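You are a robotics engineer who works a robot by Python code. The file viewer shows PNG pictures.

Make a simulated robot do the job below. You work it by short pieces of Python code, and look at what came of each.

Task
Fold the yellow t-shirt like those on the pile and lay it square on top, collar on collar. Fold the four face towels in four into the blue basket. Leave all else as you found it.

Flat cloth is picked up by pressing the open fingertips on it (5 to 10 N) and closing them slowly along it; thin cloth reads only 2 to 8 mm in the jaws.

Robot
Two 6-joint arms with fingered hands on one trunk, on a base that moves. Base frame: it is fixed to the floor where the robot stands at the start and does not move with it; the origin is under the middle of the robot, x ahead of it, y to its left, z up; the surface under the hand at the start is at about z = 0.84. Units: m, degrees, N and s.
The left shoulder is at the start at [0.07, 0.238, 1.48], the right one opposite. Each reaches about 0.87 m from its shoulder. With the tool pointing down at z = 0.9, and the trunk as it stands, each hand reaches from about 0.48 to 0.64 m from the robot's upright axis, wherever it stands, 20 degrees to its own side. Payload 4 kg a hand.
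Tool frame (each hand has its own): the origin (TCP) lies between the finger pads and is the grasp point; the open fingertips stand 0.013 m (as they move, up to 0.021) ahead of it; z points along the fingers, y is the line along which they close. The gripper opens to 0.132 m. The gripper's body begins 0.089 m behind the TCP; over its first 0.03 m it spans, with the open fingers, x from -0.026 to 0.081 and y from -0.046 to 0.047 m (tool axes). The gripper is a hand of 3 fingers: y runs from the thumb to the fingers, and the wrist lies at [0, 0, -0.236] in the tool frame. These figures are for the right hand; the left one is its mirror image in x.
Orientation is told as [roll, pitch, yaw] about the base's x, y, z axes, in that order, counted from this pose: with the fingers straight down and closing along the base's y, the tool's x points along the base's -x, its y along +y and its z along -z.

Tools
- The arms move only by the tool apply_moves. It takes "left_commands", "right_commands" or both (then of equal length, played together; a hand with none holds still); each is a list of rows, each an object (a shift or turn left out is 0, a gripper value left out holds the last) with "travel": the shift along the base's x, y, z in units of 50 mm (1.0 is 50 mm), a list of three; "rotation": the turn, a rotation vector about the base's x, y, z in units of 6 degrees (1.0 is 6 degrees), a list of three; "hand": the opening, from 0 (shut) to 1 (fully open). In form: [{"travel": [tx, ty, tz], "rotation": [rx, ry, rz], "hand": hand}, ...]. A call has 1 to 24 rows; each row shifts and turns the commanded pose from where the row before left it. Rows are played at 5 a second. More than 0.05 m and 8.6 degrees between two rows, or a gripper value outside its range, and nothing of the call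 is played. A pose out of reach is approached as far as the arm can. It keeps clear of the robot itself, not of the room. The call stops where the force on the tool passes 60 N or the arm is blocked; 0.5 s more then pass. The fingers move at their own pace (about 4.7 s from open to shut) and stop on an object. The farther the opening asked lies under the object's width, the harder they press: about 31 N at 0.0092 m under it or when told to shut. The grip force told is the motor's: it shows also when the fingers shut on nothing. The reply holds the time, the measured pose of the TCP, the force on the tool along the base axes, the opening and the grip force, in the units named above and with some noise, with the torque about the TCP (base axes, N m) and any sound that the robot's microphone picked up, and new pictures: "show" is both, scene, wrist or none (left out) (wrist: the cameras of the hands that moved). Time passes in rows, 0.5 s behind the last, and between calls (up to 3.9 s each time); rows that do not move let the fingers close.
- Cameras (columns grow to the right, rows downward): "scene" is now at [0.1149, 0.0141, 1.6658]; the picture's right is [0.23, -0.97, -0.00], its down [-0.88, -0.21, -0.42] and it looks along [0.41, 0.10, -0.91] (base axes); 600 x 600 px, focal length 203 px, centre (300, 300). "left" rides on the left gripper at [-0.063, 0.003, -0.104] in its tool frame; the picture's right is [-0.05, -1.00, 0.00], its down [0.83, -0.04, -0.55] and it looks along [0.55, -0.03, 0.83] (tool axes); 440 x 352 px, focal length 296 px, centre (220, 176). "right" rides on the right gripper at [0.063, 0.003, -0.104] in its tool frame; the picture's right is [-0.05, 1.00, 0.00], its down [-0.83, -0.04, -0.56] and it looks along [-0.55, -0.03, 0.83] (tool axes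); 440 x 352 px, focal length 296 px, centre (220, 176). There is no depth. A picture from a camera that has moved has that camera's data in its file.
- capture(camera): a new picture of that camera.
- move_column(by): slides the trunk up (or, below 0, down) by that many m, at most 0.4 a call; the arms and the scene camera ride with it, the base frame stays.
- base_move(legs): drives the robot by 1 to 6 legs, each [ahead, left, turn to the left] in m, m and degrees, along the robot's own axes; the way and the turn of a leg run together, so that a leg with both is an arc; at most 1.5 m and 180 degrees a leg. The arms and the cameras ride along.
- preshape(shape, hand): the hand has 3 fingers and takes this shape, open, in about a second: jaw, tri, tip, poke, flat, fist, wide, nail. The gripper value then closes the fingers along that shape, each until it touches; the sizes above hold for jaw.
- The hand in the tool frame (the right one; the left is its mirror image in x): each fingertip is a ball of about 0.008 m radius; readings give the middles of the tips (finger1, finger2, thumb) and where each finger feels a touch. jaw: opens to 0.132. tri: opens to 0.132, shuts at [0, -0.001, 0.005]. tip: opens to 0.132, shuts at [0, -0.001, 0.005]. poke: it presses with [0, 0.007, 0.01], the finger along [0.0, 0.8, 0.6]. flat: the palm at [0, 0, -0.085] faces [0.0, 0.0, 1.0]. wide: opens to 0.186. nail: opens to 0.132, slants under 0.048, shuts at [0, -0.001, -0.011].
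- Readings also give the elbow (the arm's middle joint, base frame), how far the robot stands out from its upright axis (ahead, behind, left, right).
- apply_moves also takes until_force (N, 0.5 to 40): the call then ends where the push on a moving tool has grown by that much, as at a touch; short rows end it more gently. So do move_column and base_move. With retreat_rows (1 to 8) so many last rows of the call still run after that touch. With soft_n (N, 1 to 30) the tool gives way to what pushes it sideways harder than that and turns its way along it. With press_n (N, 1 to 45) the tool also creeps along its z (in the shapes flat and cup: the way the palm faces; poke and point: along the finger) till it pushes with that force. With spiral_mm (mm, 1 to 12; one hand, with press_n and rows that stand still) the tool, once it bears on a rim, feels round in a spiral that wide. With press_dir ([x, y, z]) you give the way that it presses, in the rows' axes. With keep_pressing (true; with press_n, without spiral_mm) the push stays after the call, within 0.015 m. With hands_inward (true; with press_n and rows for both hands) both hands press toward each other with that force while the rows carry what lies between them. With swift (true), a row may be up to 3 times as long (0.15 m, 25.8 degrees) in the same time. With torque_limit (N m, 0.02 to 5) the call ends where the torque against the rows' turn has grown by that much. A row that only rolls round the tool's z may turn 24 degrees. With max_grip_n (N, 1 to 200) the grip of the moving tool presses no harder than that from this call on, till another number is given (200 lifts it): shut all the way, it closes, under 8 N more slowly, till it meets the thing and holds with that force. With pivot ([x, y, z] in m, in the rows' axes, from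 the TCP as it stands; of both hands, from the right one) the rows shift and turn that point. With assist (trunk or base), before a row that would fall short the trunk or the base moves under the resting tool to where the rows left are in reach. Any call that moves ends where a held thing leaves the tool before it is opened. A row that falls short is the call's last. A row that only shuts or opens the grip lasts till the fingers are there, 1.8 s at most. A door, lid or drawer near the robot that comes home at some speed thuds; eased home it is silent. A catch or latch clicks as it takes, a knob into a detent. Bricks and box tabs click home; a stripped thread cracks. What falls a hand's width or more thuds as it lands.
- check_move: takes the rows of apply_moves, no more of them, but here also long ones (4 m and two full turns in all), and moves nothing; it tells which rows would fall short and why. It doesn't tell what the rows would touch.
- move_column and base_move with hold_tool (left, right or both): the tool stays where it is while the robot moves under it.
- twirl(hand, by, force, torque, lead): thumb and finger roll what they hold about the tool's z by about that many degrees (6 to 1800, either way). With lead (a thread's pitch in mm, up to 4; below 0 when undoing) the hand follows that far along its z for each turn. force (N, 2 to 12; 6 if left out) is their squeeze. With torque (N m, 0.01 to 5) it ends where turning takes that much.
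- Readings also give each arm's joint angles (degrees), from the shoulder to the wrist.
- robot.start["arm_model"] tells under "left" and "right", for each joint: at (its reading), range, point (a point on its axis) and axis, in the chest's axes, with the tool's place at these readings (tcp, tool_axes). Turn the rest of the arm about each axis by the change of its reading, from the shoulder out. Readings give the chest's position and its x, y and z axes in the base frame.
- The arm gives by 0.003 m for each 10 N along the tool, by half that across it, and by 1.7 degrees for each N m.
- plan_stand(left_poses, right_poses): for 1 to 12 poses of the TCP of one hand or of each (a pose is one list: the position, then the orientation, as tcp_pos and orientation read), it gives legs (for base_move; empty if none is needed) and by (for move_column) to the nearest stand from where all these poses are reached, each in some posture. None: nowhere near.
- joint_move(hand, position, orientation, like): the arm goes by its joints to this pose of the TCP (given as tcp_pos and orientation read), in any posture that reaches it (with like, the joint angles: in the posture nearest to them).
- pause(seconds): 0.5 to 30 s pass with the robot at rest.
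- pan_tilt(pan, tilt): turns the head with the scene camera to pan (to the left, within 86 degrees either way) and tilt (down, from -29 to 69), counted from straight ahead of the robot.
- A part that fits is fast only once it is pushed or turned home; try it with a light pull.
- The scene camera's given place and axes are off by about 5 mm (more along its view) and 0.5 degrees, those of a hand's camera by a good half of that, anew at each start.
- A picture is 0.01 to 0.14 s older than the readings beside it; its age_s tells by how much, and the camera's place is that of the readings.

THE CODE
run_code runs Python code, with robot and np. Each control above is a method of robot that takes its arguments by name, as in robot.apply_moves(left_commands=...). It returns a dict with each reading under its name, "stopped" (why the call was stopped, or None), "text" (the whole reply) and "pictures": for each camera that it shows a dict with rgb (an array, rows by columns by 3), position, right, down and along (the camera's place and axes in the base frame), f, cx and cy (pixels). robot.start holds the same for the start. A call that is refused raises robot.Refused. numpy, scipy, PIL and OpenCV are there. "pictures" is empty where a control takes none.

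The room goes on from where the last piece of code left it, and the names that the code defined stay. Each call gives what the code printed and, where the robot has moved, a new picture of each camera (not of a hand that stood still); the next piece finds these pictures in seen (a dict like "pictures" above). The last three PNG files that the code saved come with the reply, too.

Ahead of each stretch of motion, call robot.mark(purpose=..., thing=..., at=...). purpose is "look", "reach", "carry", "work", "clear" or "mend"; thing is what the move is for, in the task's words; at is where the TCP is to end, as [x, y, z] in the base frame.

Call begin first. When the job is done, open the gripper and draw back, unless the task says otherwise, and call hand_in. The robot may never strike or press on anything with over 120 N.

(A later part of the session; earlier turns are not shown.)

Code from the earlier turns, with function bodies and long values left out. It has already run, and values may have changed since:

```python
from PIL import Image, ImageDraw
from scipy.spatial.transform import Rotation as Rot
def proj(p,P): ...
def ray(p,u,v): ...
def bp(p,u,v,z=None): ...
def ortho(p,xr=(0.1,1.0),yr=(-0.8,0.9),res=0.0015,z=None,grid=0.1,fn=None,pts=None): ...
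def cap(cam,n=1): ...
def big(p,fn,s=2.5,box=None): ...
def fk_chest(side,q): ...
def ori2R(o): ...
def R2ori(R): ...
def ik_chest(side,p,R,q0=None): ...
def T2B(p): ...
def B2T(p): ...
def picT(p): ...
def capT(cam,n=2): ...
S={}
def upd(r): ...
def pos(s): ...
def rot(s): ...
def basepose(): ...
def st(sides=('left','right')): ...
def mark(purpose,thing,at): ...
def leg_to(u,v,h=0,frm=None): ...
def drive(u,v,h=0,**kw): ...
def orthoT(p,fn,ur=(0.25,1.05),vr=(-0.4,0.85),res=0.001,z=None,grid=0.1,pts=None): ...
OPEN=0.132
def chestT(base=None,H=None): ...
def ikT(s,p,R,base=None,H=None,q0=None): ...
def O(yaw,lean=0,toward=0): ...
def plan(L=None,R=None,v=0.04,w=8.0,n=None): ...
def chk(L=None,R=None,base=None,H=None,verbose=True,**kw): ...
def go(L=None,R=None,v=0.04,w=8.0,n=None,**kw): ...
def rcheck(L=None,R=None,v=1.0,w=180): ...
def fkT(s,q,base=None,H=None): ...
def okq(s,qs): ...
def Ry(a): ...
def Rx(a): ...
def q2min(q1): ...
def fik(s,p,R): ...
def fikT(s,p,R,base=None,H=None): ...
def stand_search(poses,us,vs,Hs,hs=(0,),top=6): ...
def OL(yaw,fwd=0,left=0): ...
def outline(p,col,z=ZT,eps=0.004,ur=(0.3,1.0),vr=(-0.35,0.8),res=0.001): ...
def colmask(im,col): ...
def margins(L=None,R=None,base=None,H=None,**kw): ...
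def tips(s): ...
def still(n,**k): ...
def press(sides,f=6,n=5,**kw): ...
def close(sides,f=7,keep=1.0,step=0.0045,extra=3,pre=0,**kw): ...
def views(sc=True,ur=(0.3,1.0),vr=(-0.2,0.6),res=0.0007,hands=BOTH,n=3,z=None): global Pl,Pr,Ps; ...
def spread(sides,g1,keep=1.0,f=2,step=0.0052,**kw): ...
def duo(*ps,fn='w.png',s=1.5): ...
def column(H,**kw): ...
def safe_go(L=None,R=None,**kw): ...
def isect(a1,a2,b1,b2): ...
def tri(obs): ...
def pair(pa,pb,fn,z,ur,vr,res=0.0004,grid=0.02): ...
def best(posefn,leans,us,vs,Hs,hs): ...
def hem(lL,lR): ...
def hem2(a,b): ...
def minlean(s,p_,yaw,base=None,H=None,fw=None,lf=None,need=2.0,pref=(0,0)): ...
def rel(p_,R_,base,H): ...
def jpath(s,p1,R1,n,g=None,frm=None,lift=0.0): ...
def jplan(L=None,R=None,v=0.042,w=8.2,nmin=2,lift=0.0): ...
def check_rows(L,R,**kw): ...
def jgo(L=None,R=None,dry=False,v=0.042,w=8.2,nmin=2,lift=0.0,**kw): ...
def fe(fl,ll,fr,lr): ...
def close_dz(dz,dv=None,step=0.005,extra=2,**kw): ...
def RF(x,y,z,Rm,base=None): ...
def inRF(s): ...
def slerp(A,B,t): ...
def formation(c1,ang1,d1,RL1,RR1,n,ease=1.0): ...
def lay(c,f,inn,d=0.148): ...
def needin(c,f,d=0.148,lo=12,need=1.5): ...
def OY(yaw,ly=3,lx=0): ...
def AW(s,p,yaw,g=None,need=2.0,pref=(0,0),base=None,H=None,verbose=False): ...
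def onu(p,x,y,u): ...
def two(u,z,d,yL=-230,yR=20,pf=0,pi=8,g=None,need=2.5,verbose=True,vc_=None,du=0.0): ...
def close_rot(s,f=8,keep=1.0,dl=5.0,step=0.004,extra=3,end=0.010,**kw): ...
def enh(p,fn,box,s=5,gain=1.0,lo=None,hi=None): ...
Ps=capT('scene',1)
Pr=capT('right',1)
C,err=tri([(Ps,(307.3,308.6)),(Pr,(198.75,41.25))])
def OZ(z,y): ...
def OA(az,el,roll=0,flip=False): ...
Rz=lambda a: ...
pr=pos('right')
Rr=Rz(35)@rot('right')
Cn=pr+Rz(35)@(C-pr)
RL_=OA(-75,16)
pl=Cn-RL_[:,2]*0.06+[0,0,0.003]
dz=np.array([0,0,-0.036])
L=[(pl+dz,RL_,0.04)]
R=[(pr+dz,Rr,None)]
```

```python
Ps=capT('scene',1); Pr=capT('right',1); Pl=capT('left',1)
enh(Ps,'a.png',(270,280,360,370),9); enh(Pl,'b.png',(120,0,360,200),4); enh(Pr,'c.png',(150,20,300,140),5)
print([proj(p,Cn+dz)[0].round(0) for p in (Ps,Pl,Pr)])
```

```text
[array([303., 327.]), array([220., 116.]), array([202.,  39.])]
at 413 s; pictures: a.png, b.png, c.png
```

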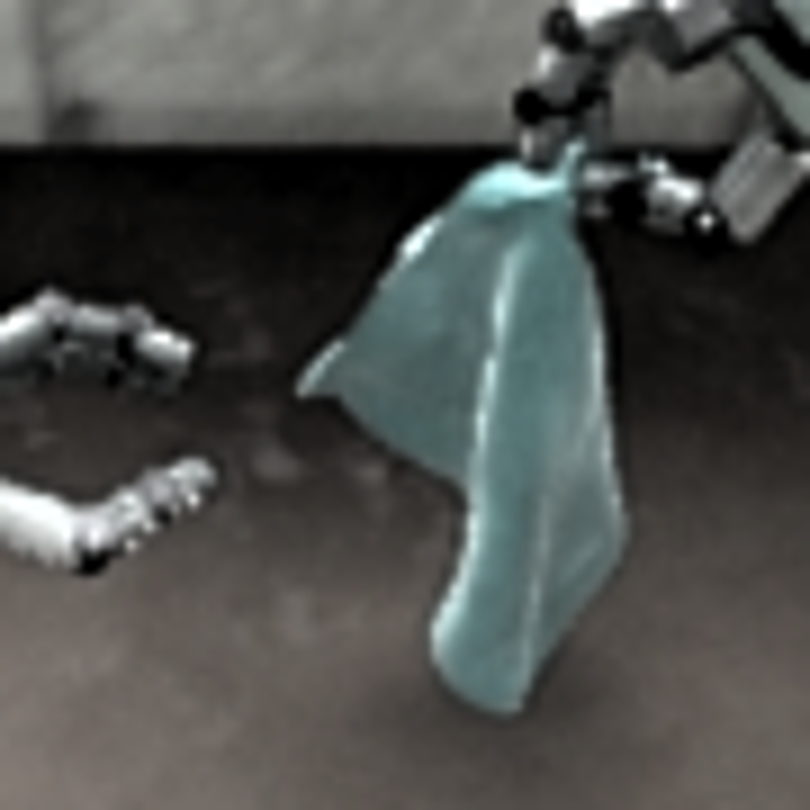

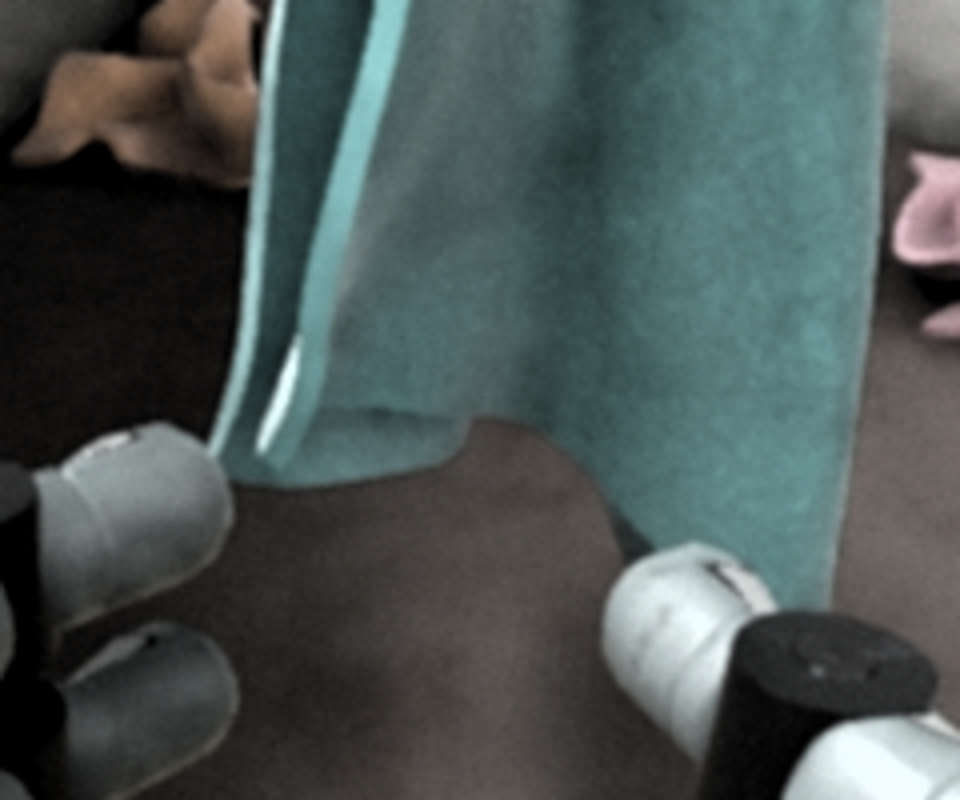

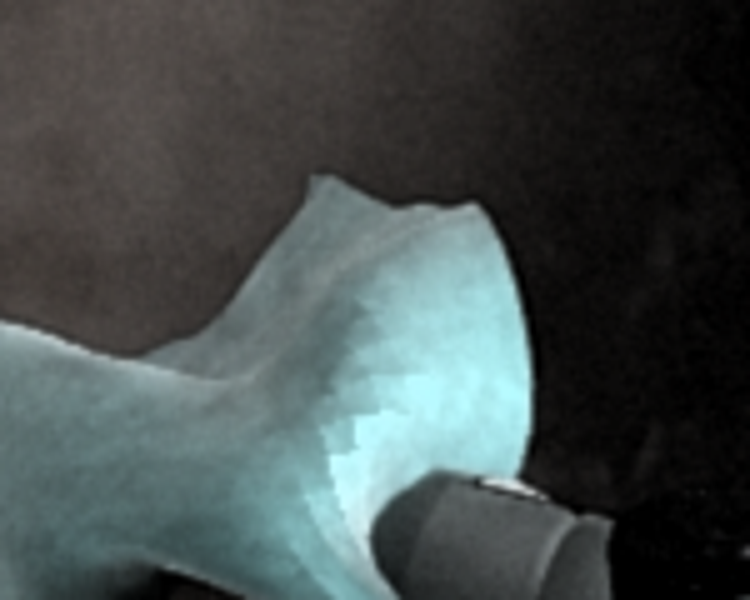

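```python
C,err=tri([(Ps,(303.1,323.7)),(Pl,(187,115.5)),(Pr,(213,55))]); print(C,err,np.linalg.norm(C-pos('right')))
print(rot('left').T@(C-pos('left')))
ims=[capT('left',1)['rgb'][0:180,140:300] for i in range(5)]
Image.fromarray(np.hstack(ims)).resize((1600,360),Image.LANCZOS).save('a.png')
```

```text
[0.6785 0.2377 1.009 ] [0.3, 4.0, 2.2] 0.20503280188780765
[0.00969546 0.01835037 0.06826582]
at 413 s; pictures: a.png
```

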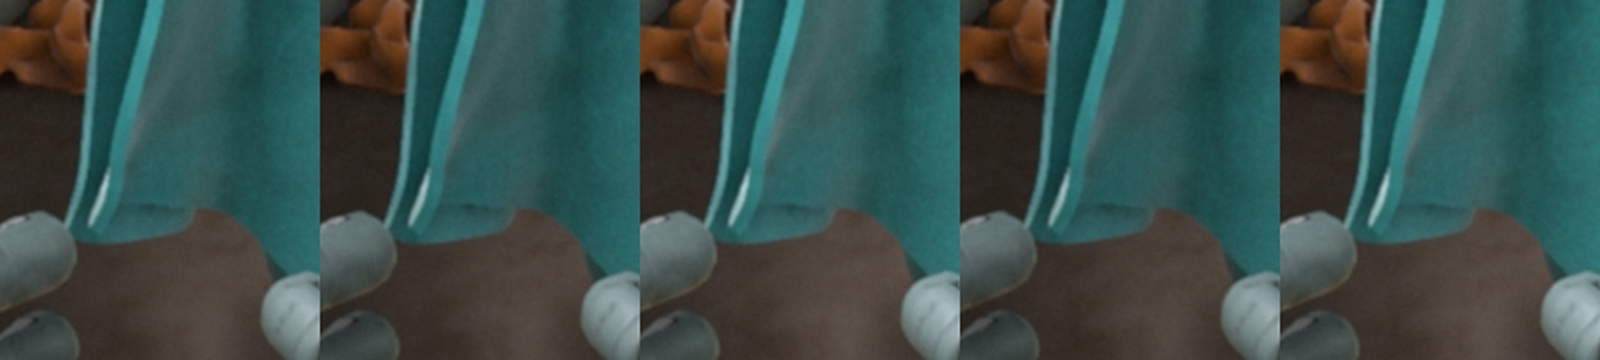

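```python
T=np.array([0.676,0.216,1.012])
for az,el in ((-75,16),(-80,16),(-80,22),(-85,25)): print(az,el,fikT('left',T,OA(az,el))[:2])
RL_=OA(-78,20)
L=[(T+[0.0,0.045,0.010],RL_,None),(T,RL_,None)]
print(rcheck(L,None)['text'],margins(L,None))
safe_go(L,None,v=[0.025,0.015])
st(['left']); Pl=capT('left',1); Ps=capT('scene',1); enh(Pl,'b.png',(100,0,360,260),3); enh(Ps,'a.png',(270,280,360,370),8)
```

```text
-75 16 (array([ 26.53063415,  -5.30641706,   0.        ,  42.20830862,
        75.84543284, -67.16898569, -16.70836899]), np.float64(6.044611233177963))
-80 16 (array([ 33.35123112,  -4.62484302,   0.        ,  30.93164518,
        76.69638887, -70.8284324 , -22.18733089]), np.float64(6.31054839239404))
-80 22 (array([ 29.65281935,  -5.6689629 ,   0.        ,  41.78246927,
        67.27281894, -70.63122993, -12.72110263]), np.float64(6.806052067996817))
-85 25 (array([ 34.65594855,  -5.73400547,   0.        ,  35.63418592,
        63.71857229, -73.5724821 , -14.37931282]), np.float64(7.878061973265599))
every row is in reach
left fingertips at the last pose, as now bent (base frame): [[0.736, 0.029, 1.022], [0.736, 0.037, 0.999], [0.679, 0.037, 1.011]] {'left': (6.4, 3, 4)}
left pos [0.6765 0.2157 1.0122] ori [  0.  -70.  -77.8] F [0.5 0.1 0.1] open 0.0384 grip 0.1 q [26.9, -5.6, 0.0, 45.1, 69.6, -69.4, -12.3]
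t 414.5 base [0.094 0.25  0.4  ] H 1.4902 stopped: None
at 416 s; pictures: scene, left, b.png, a.png
```

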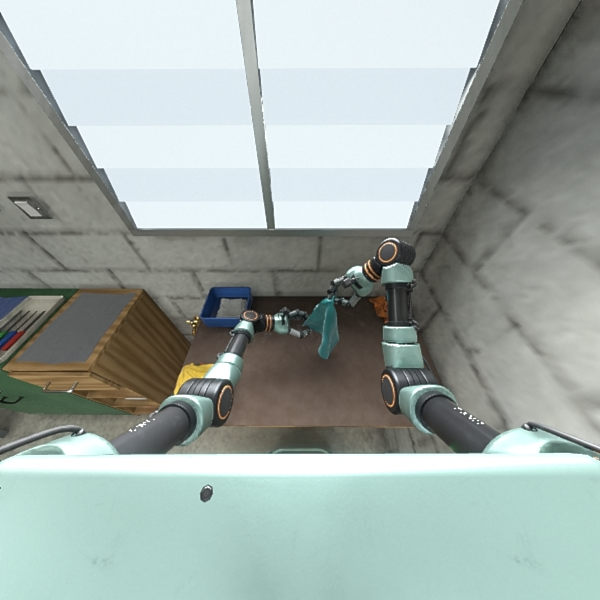

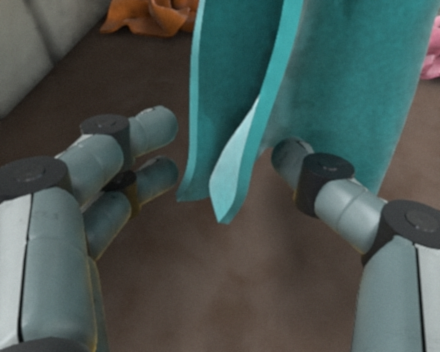

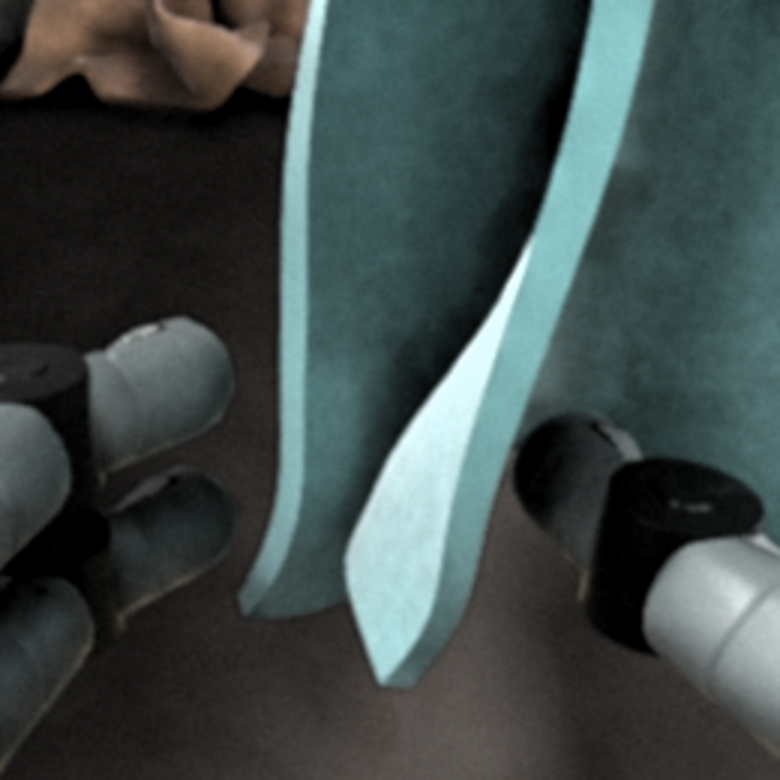

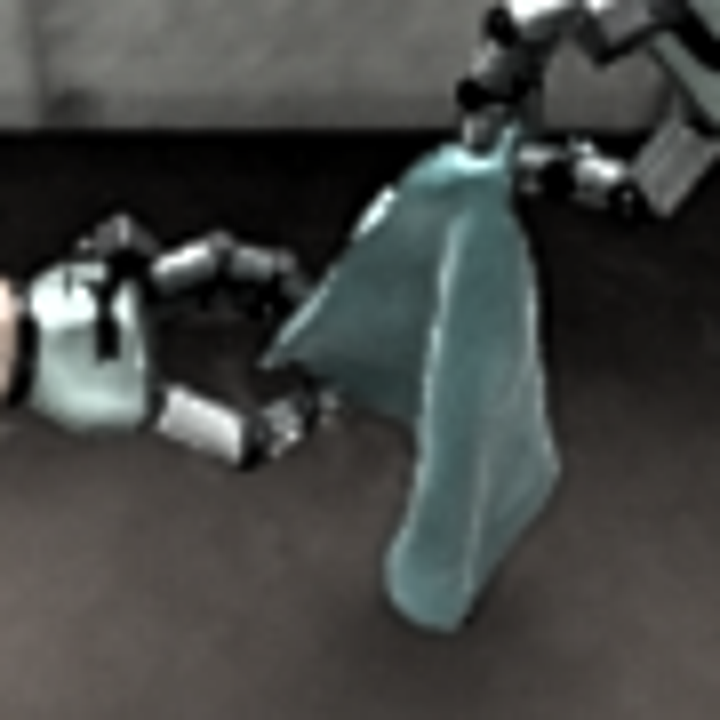

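```python
print(proj(Pl,C)[0].round(0))
mark('work','teal face towel',pos('left'))
upd(robot.apply_moves(left_commands=[{'hand':0.0}]*2))
st(['left']); Pl=capT('left',1); enh(Pl,'b.png',(100,0,360,280),3)
```

```text
[201. 212.]
left pos [0.6753 0.2161 1.0124] ori [ -0.3 -70.  -77.5] F [ 0.2 -0.6  0.5] open 0.0 grip 30.6 q [26.5, -5.6, 0.0, 45.8, 69.4, -69.5, -12.0]
t 419.4 base [0.094 0.25  0.4  ] H 1.4902 stopped: None
at 419 s; pictures: scene, left, b.png
```

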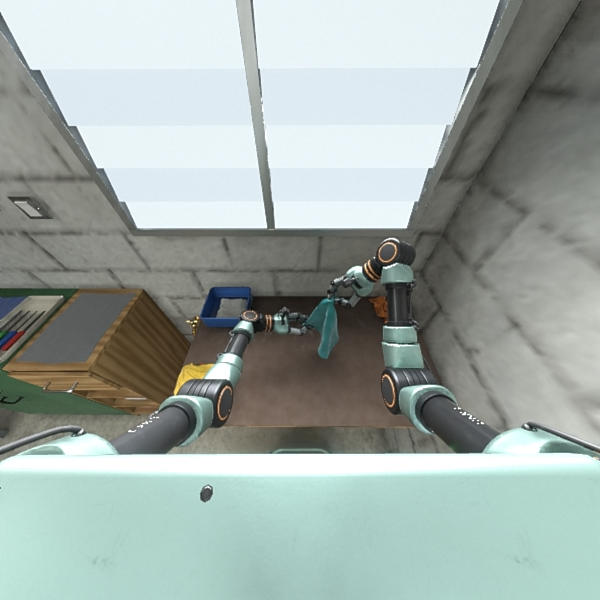

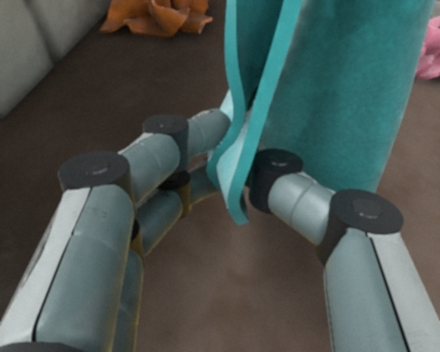

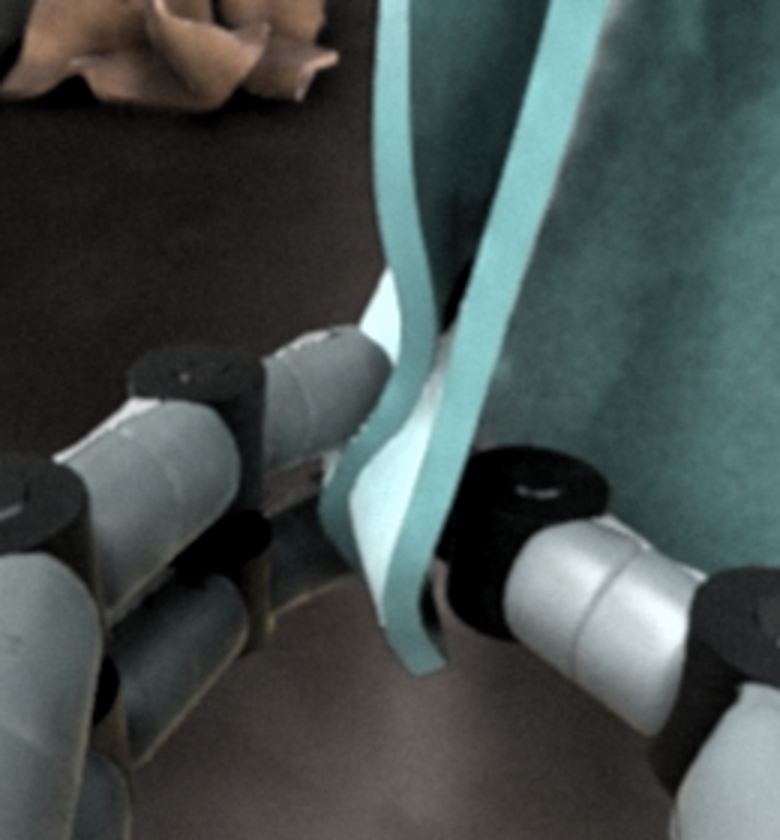

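```python
def camL(p,o):
    Rm=ori2R(o); Rn=rot('left'); pn=pos('left'); M=Rm@Rn.T
    return dict(position=np.array(p)+M@(Pl['position']-pn),right=M@Pl['right'],down=M@Pl['down'],along=M@Pl['along'],f=Pl['f'],cx=Pl['cx'],cy=Pl['cy'])
c1=camL([0.6445,0.2939,1.037],[0.3,-74.1,-75.4]); c2=camL([0.6765,0.2157,1.0122],[0,-70,-77.8])
for a,b in (((187,115.5),(224,221)),((187,115.5),(231.7,228)),((174,113),(181,200)),((176,117),(182,203))):
    X,e=tri([(c1,a),(c2,b)]); print(X,e,(rot('left').T@(X-pos('left'))).round(3),proj(Ps,X)[0].round(1))
```

```text
[0.6723 0.2486 1.0227] [6.9, 12.3] [ 0.001  0.004 -0.034] [300.7 323. ]
[0.6698 0.2532 1.0273] [8.5, 15.6] [-0.001  0.002 -0.04 ] [299.5 322.9]
[0.6891 0.2347 1.0087] [1.9, 3.1] [ 0.009  0.017 -0.013] [304.1 321.4]
[0.6889 0.2334 1.0045] [1.2, 2.0] [ 0.012  0.017 -0.01 ] [304.4 322. ]
at 419 s; pictures: none, as the robot has not moved
```

```python
mark('mend','teal face towel',pos('left')-rot('left')[:,2]*0.02)
upd(robot.apply_moves(left_commands=[{'hand':0.026/OPEN}]))
Rl=rot('left')
go([(pos('left')-Rl[:,2]*0.030-Rl[:,1]*0.004-Rl[:,0]*0.003,None,None)],None,v=0.012)
st(['left'])
```

```text
left pos [0.6654 0.242  1.0255] ori [  0.  -70.  -77.8] F [ 0.6 -0.2 -0.1] open 0.0274 grip 0.2 q [22.2, -3.2, 0.0, 55.2, 69.6, -73.0, -7.6]
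t 422.0 base [0.094 0.25  0.4  ] H 1.4902 stopped: None
at 422 s; pictures: scene, left
```

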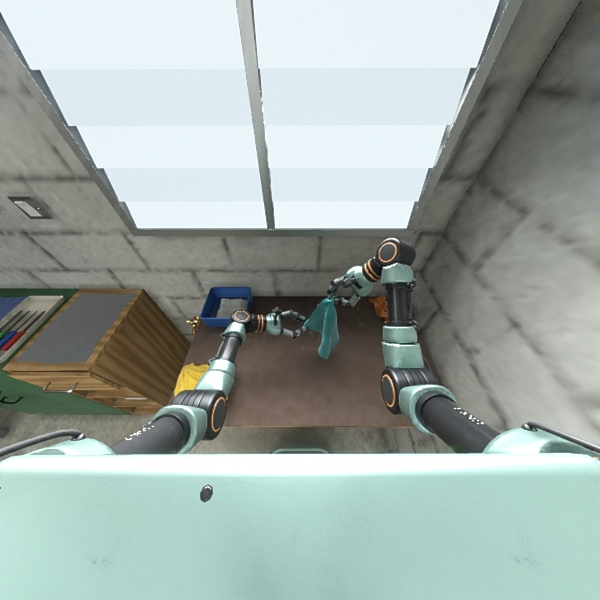

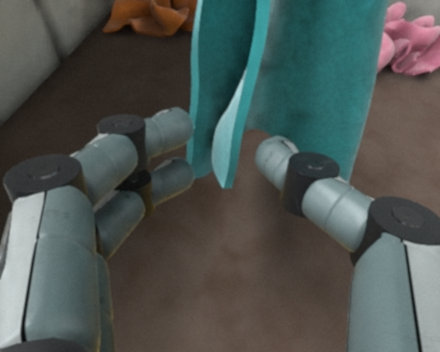

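```python
Pl=capT('left',2); Ps=capT('scene',4); Pr=capT('right',2); enh(Pl,'b.png',(100,0,360,260),4); enh(Ps,'a.png',(280,295,335,345),16); enh(Pr,'c.png',(150,0,300,140),5)
```

```text
at 422 s; pictures: b.png, a.png, c.png
```

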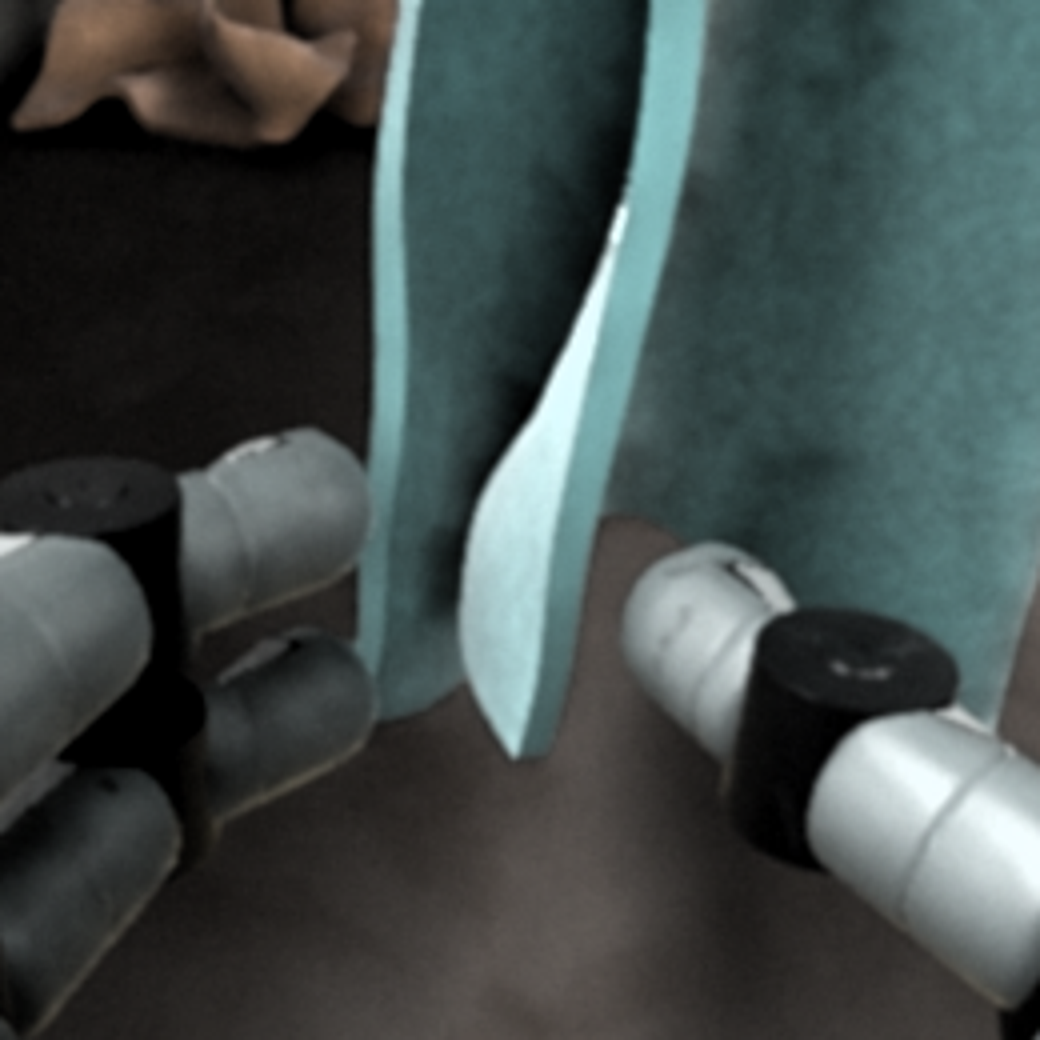

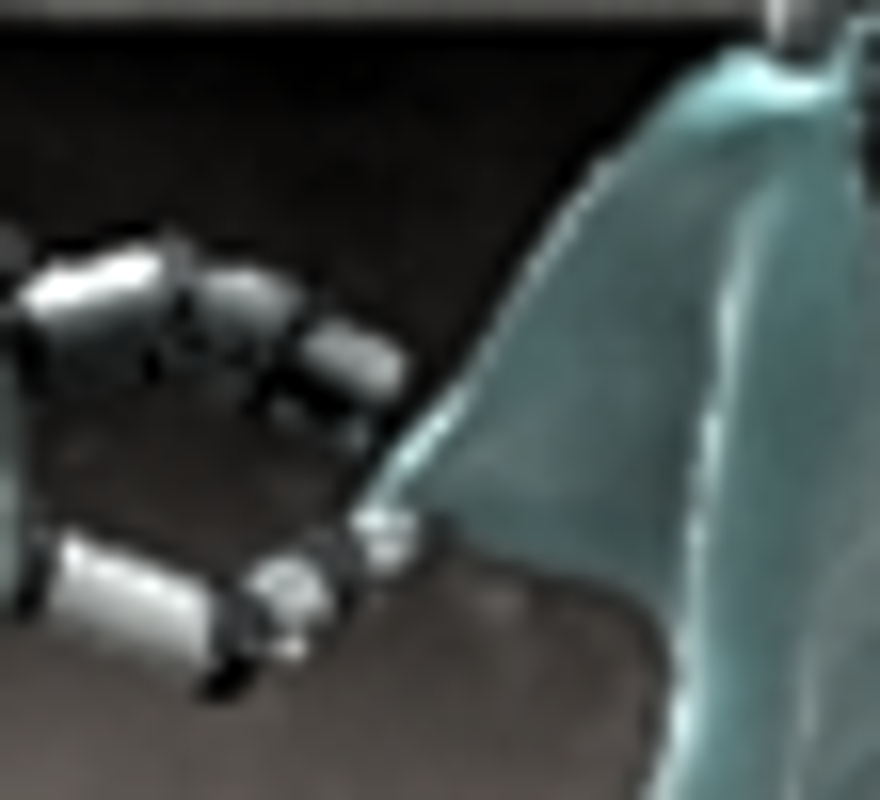

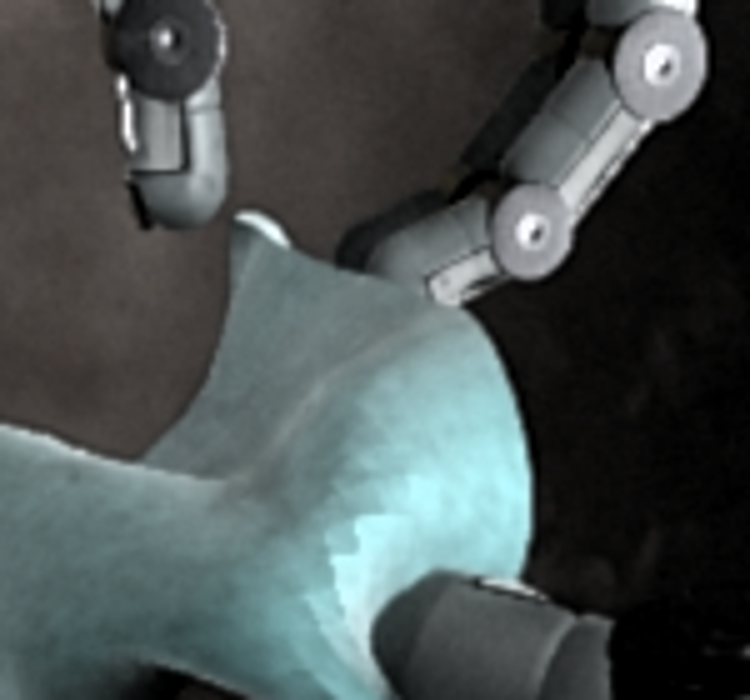

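```python
Rl=rot('left'); pl=pos('left')
X,e=tri([(Pl,(233,189)),(Pr,(197.6,43))]); print(X,e,(Rl.T@(X-pl)).round(4))
X3,e=tri([(Pl,(233,189)),(Pr,(197.6,43)),(Ps,(302.3,327.5))]); print(X3,e,(Rl.T@(X3-pl)).round(4))
X2,e=tri([(Pl,(192,180)),(c2,(181,200)),(c1,(174,113))]); print(X2,e,(Rl.T@(X2-pl)).round(4))
for a in ((224,221),(231.7,228)):
    X4,e=tri([(Pl,(233,189)),(c2,a)]); print(X4,e,(Rl.T@(X4-pl)).round(4))
print(S['left_fingertips'])
# check the right camera against the left tips
for t in tips('left'): print(proj(Pr,t)[0].round(1),proj(Pl,t)[0].round(1))
```

```text
[0.6593 0.2388 1.0048] [0.8, 0.3] [ 0.0188 -0.0066  0.0088]
[0.6598 0.2402 1.0066] [0.6, 2.3, 0.6] [ 0.0175 -0.0058  0.007 ]
[0.6832 0.2428 1.016 ] [14.3, 13.4, 5.4] [0.0079 0.0176 0.0061]
[0.6654 0.2325 0.9962] [10.3, 12.6] [ 0.0243 -0.002   0.0188]
[0.6634 0.2344 0.9973] [6.8, 8.3] [ 0.0241 -0.0035  0.0163]
[[-0.0127, 0.021, 0.005], [0.0124, 0.0212, 0.0049], [0.0, -0.0223, 0.0034]]
[233.9  54. ] [171.2 128.2]
[226.6  50.6] [172.9 180.2]
[187.8  32.3] [274.9 162.6]
at 422 s; pictures: none, as the robot has not moved
```

```python
p1=pl+Rl@np.array([0.009,-0.013,-0.002]); p2=pl+Rl@np.array([0.009,-0.011,0.024])
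safe_go([(p1,None,None),(p2,None,None)],None,v=[0.01,0.009])
st(['left']); Pl=capT('left',1); Pr=capT('right',1); enh(Pl,'b.png',(100,0,360,280),4); enh(Pr,'c.png',(150,0,300,140),5)
```

```text
left pos [0.6593 0.2206 1.0084] ori [ -0.1 -70.  -77.7] F [0.4 0.1 0.7] open 0.0274 grip 0.0 q [22.6, -5.3, 0.0, 51.1, 69.0, -70.5, -10.8]
t 423.8 base [0.094 0.25  0.4  ] H 1.4902 stopped: None
at 424 s; pictures: scene, left, b.png, c.png
```

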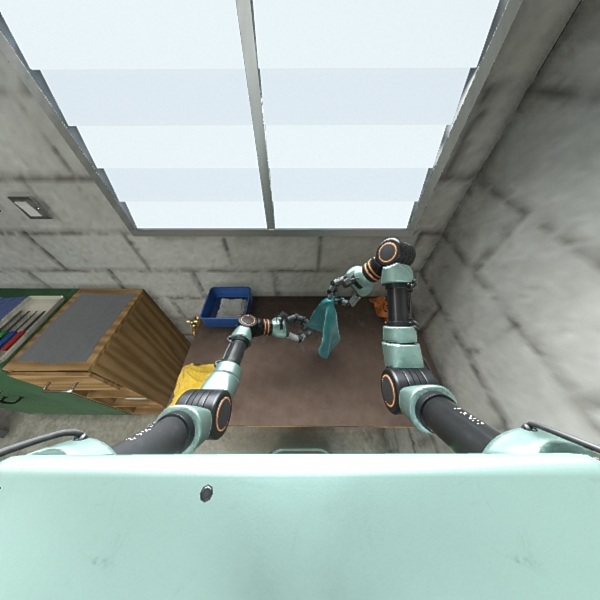

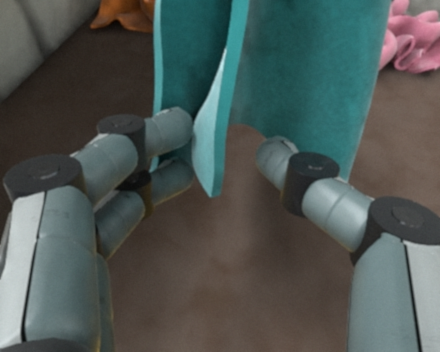

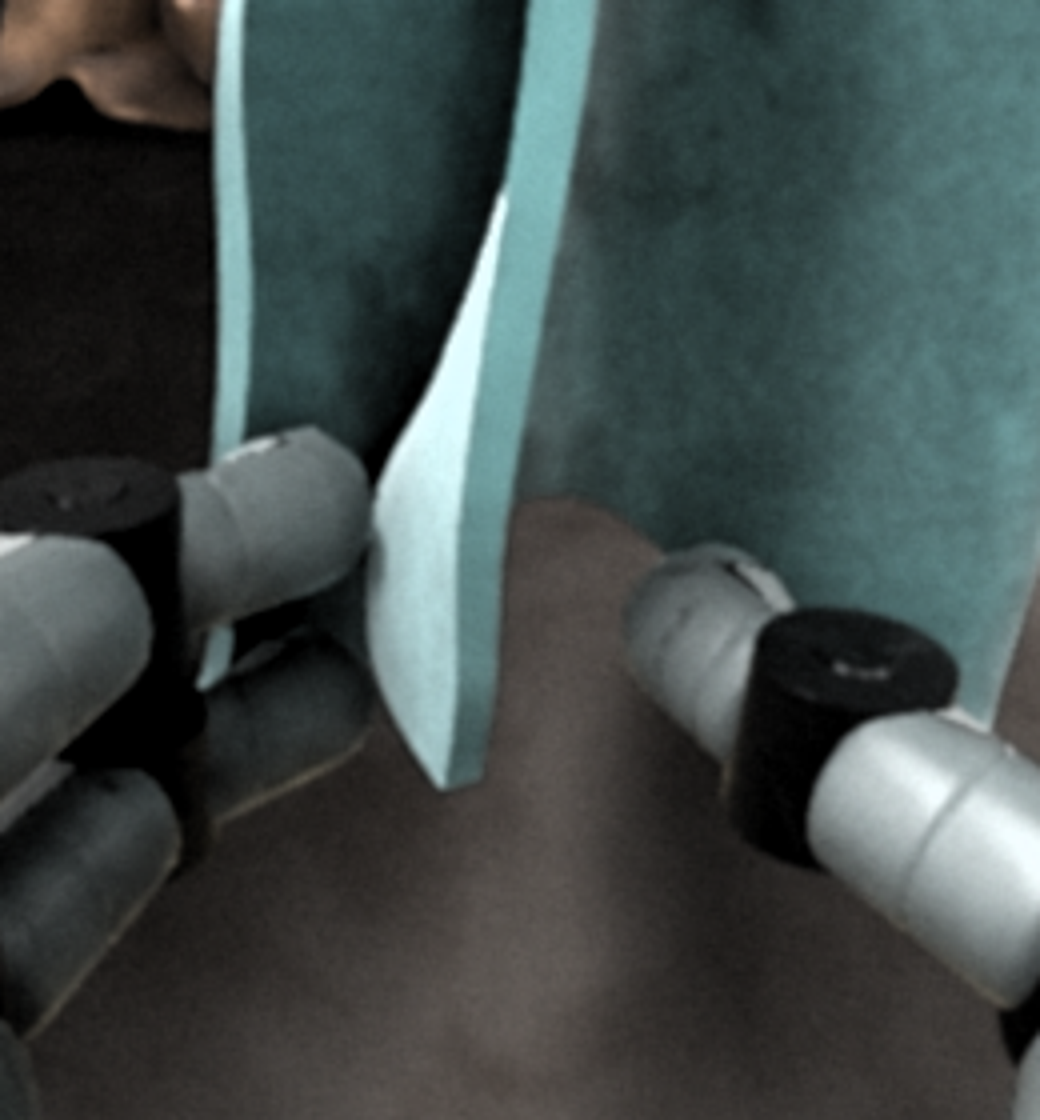

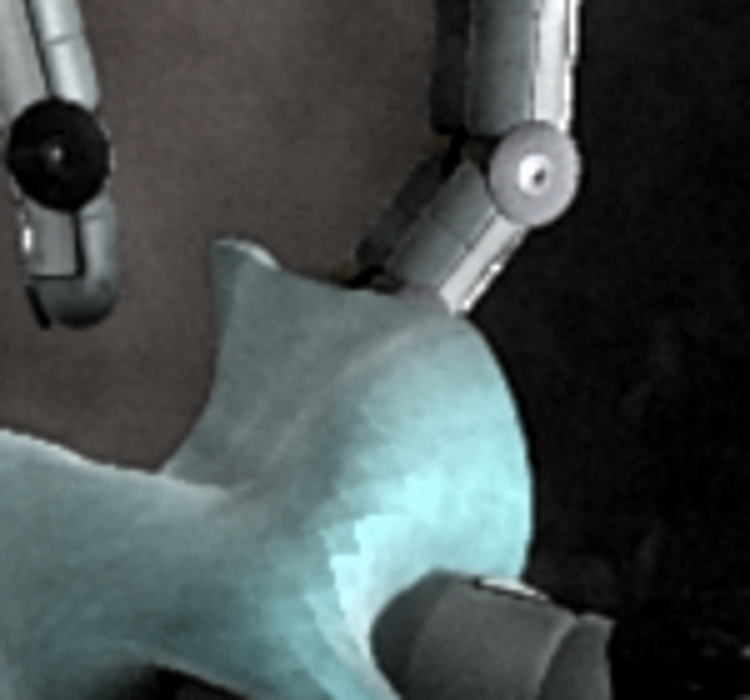

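```python
Rl=rot('left'); pl=pos('left')
X,e=tri([(Pl,(215,197)),(Pr,(193,49))]); xt=Rl.T@(X-pl); print(X,e,xt.round(4))
adv=float(np.clip(xt[2]+0.016,0,0.012)); print(adv)
y=Rl[:,1]; z=Rl[:,2]
rows=[{'travel':(T2B(z*adv/2)/0.05).tolist(),'hand':0.022/OPEN}]*2+[{'travel':(T2B(y*0.002)/0.05).tolist(),'hand':h/OPEN} for h in (0.016,0.010,0.004)]+[{'hand':0.0}]*2
upd(robot.apply_moves(left_commands=rows))
st(['left']); print(S['left_fingertips']); Pl=capT('left',1); enh(Pl,'b.png',(100,0,360,280),4)
```

```text
[0.6584 0.2324 1.0017] [0.7, 0.3] [ 0.0103  0.0016 -0.0087]
0.007285917644133014
left pos [0.6664 0.2149 1.006 ] ori [ -0.1 -70.  -77.7] F [ 0.4 -0.2  0.5] open 0.0 grip 31.0 q [24.8, -5.8, 0.0, 47.2, 69.3, -69.4, -12.3]
t 426.6 base [0.094 0.25  0.4  ] H 1.4902 stopped: None
[[-0.0111, 0.0067, 0.0066], [0.0121, 0.0057, 0.0061], [-0.0009, -0.0093, 0.0049]]
at 427 s; pictures: scene, left, b.png
```

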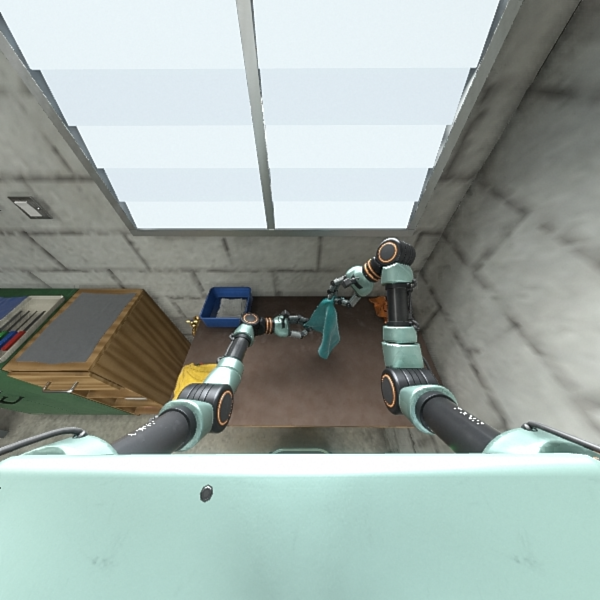

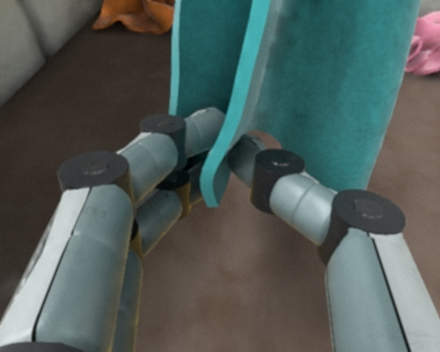

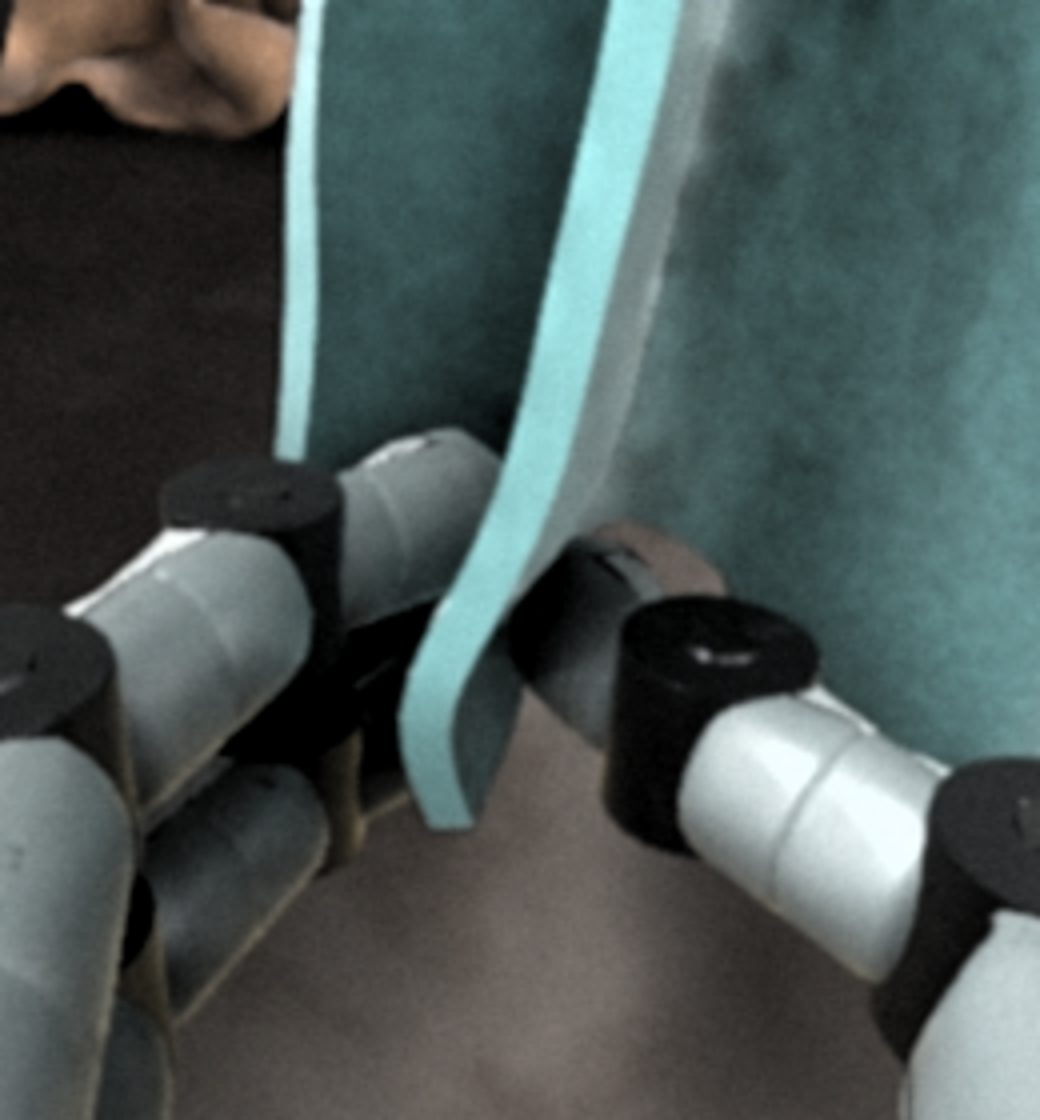

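```python
vc=0.25
L=[((0.668,0.265,1.045),OA(-76,32),None),((0.675,0.315,1.095),OL(-85,10,-42),None),AW('left',(0.685,0.35,1.135),-90,pref=(12,-22),verbose=True)]
R=[((0.663,0.137,1.185),rot('right'),None),AW('right',(0.672,0.143,1.172),-72,pref=(12,24),verbose=True),AW('right',(0.685,0.15,1.135),-90,pref=(12,16),verbose=True)]
print(rcheck(L,R)['text'],margins(L,R))
mark('work','teal face towel',R[-1][0])
safe_go(L,R,v=0.025,w=6)
st()
```

```text
left [0.685 0.35  1.135] -90 12 -22
right [0.672 0.143 1.172] -72 12 24
right [0.685 0.15  1.135] -90 10 18
every row is in reach
left fingertips at the last pose, as now bent (base frame): [[0.756, 0.151, 1.135], [0.76, 0.173, 1.126], [0.743, 0.166, 1.129]]
right fingertips at the last pose, as now bent (base frame): [[0.714, -0.017, 1.137], [0.707, -0.039, 1.13], [0.694, -0.024, 1.134]] {'left': (4.0, 7, 8), 'right': (2.1, 0, 8)}
left pos [0.6848 0.3497 1.1351] ori [ 12.4 -21.6 -92.3] F [0.5 0.  0.1] open 0.0 grip 30.5 q [28.5, -8.5, 0.0, 90.2, 14.0, -105.1, 8.2]
right pos [0.685  0.1517 1.1344] ori [ 10.7  17.9 -88.2] F [-1.   0.3  0.5] open 0.0108 grip 31.2 q [29.6, -10.7, 0.0, 89.2, 8.1, -106.9, 7.7]
t 430.0 base [0.094 0.25  0.4  ] H 1.4902 stopped: None
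at 430 s; pictures: scene, right, left
```

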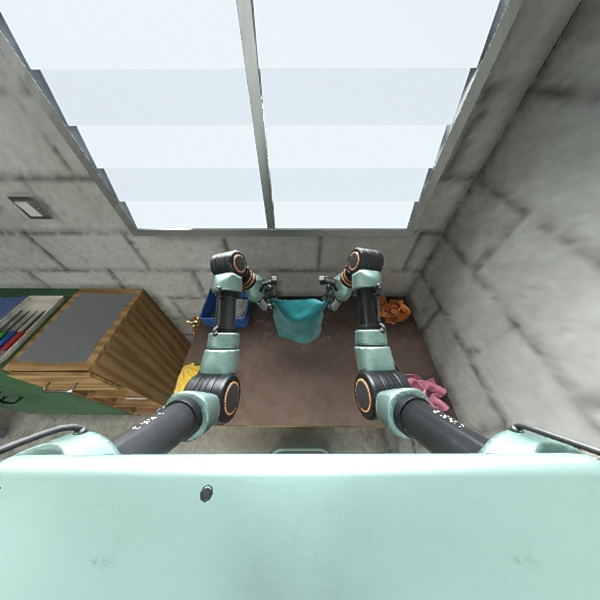

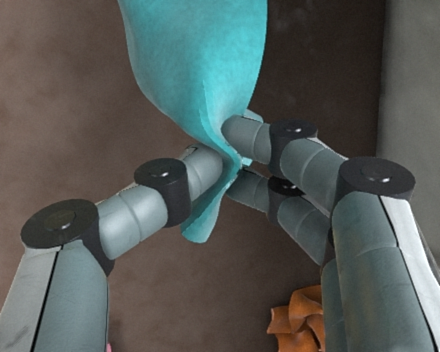

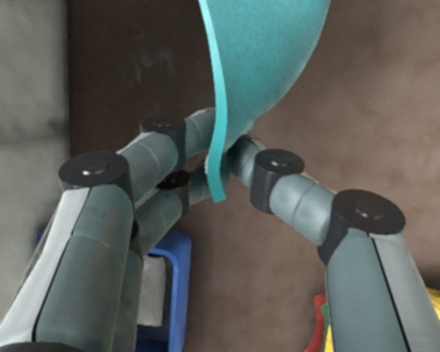

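```python
Ps=capT('scene',2); Pl=capT('left',1); Pr=capT('right',1); duo(Pl,Pr); enh(Ps,'a.png',(250,275,350,360),9)
```

```text
at 432 s; pictures: w.png, a.png
```

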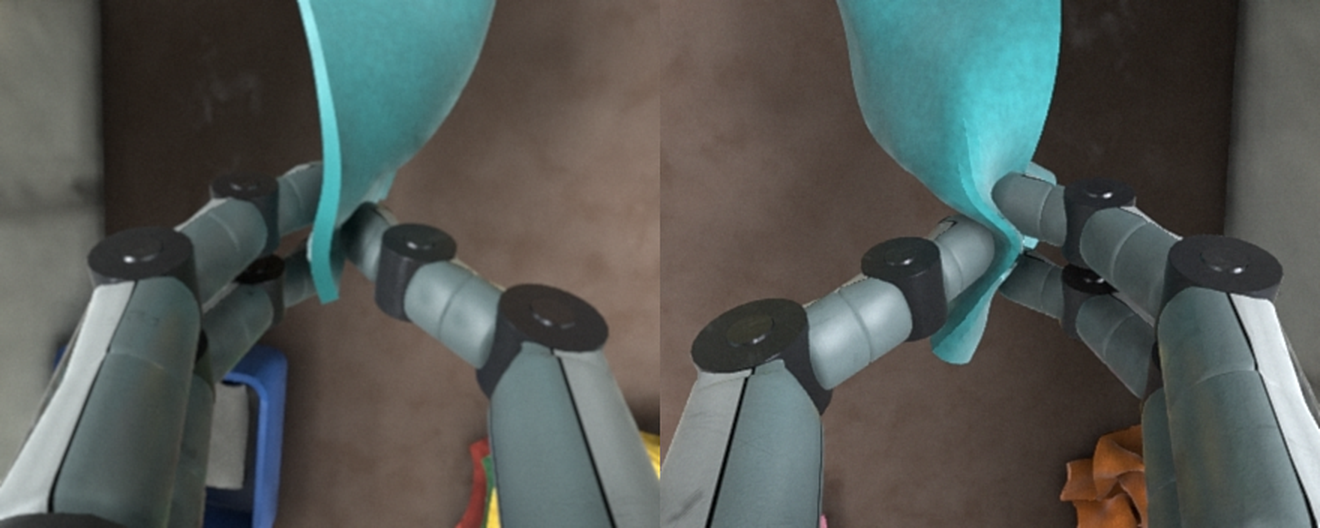

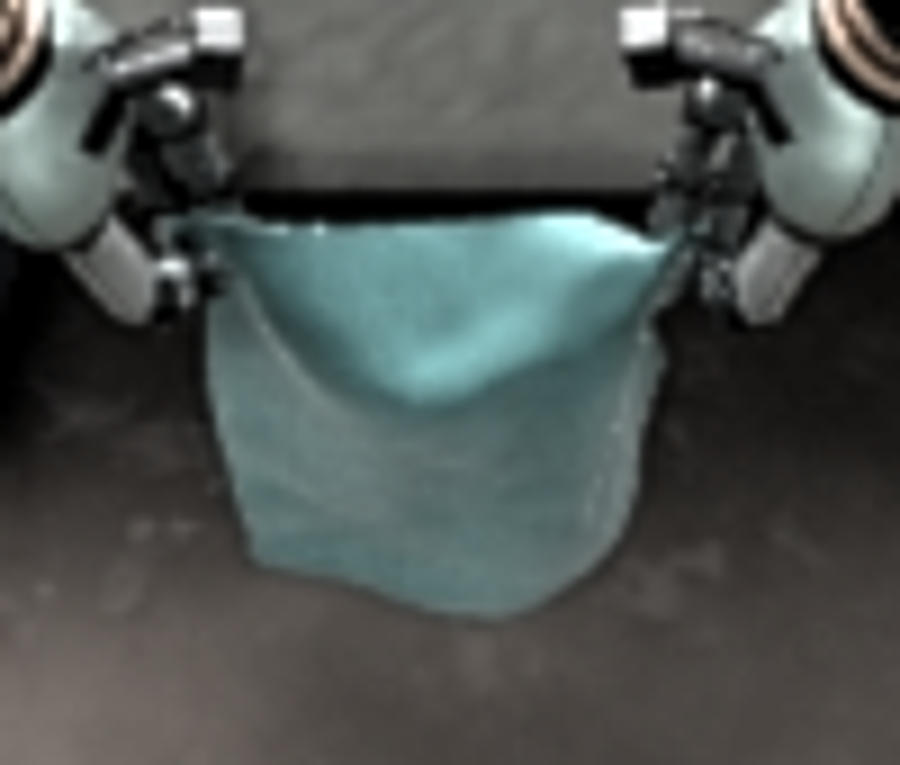

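```python
def tension():
    return float((B2T(S['right_ft_force'])[1]-B2T(S['left_ft_force'])[1])/2)
t0=tension()
go([(pos('left')+[0,0.012,0],None,None)],[(pos('right')-[0,0.012,0],None,None)],v=0.004,until_force=2.5)
st(); print(t0,tension(),np.linalg.norm(pos('left')-pos('right')))
Ps=capT('scene',1); Pl=capT('left',1); Pr=capT('right',1); duo(Pl,Pr); enh(Ps,'a.png',(250,275,350,360),9)
```

```text
STOP: stopped in row 3 (left hand): the force on the tool changed by as much as was asked; the commanded pose now lies on the row's line, as far along as the tool got
left pos [0.6849 0.3612 1.1345] ori [ 12.4 -21.6 -92.3] F [ 0.5 -1.9  0.2] open 0.0 grip 31.2 q [28.4, -6.6, 0.0, 90.4, 15.9, -105.3, 8.3]
right pos [0.6845 0.1406 1.1351] ori [ 10.7  18.  -88.2] F [-0.8  2.2  0.6] open 0.0108 grip 31.1 q [29.5, -8.9, 0.0, 89.8, 9.9, -107.4, 7.7]
t 433.8 base [0.094 0.25  0.4  ] H 1.4902 stopped: stopped in row 3 (left hand): the force on the tool changed by as much as was asked; the commanded pose now lies on the row's line, as far along as the tool got
0.11386420037441179 2.0553677807119266 0.22062619971345196
at 436 s; pictures: scene, right, left, w.png, a.png
```

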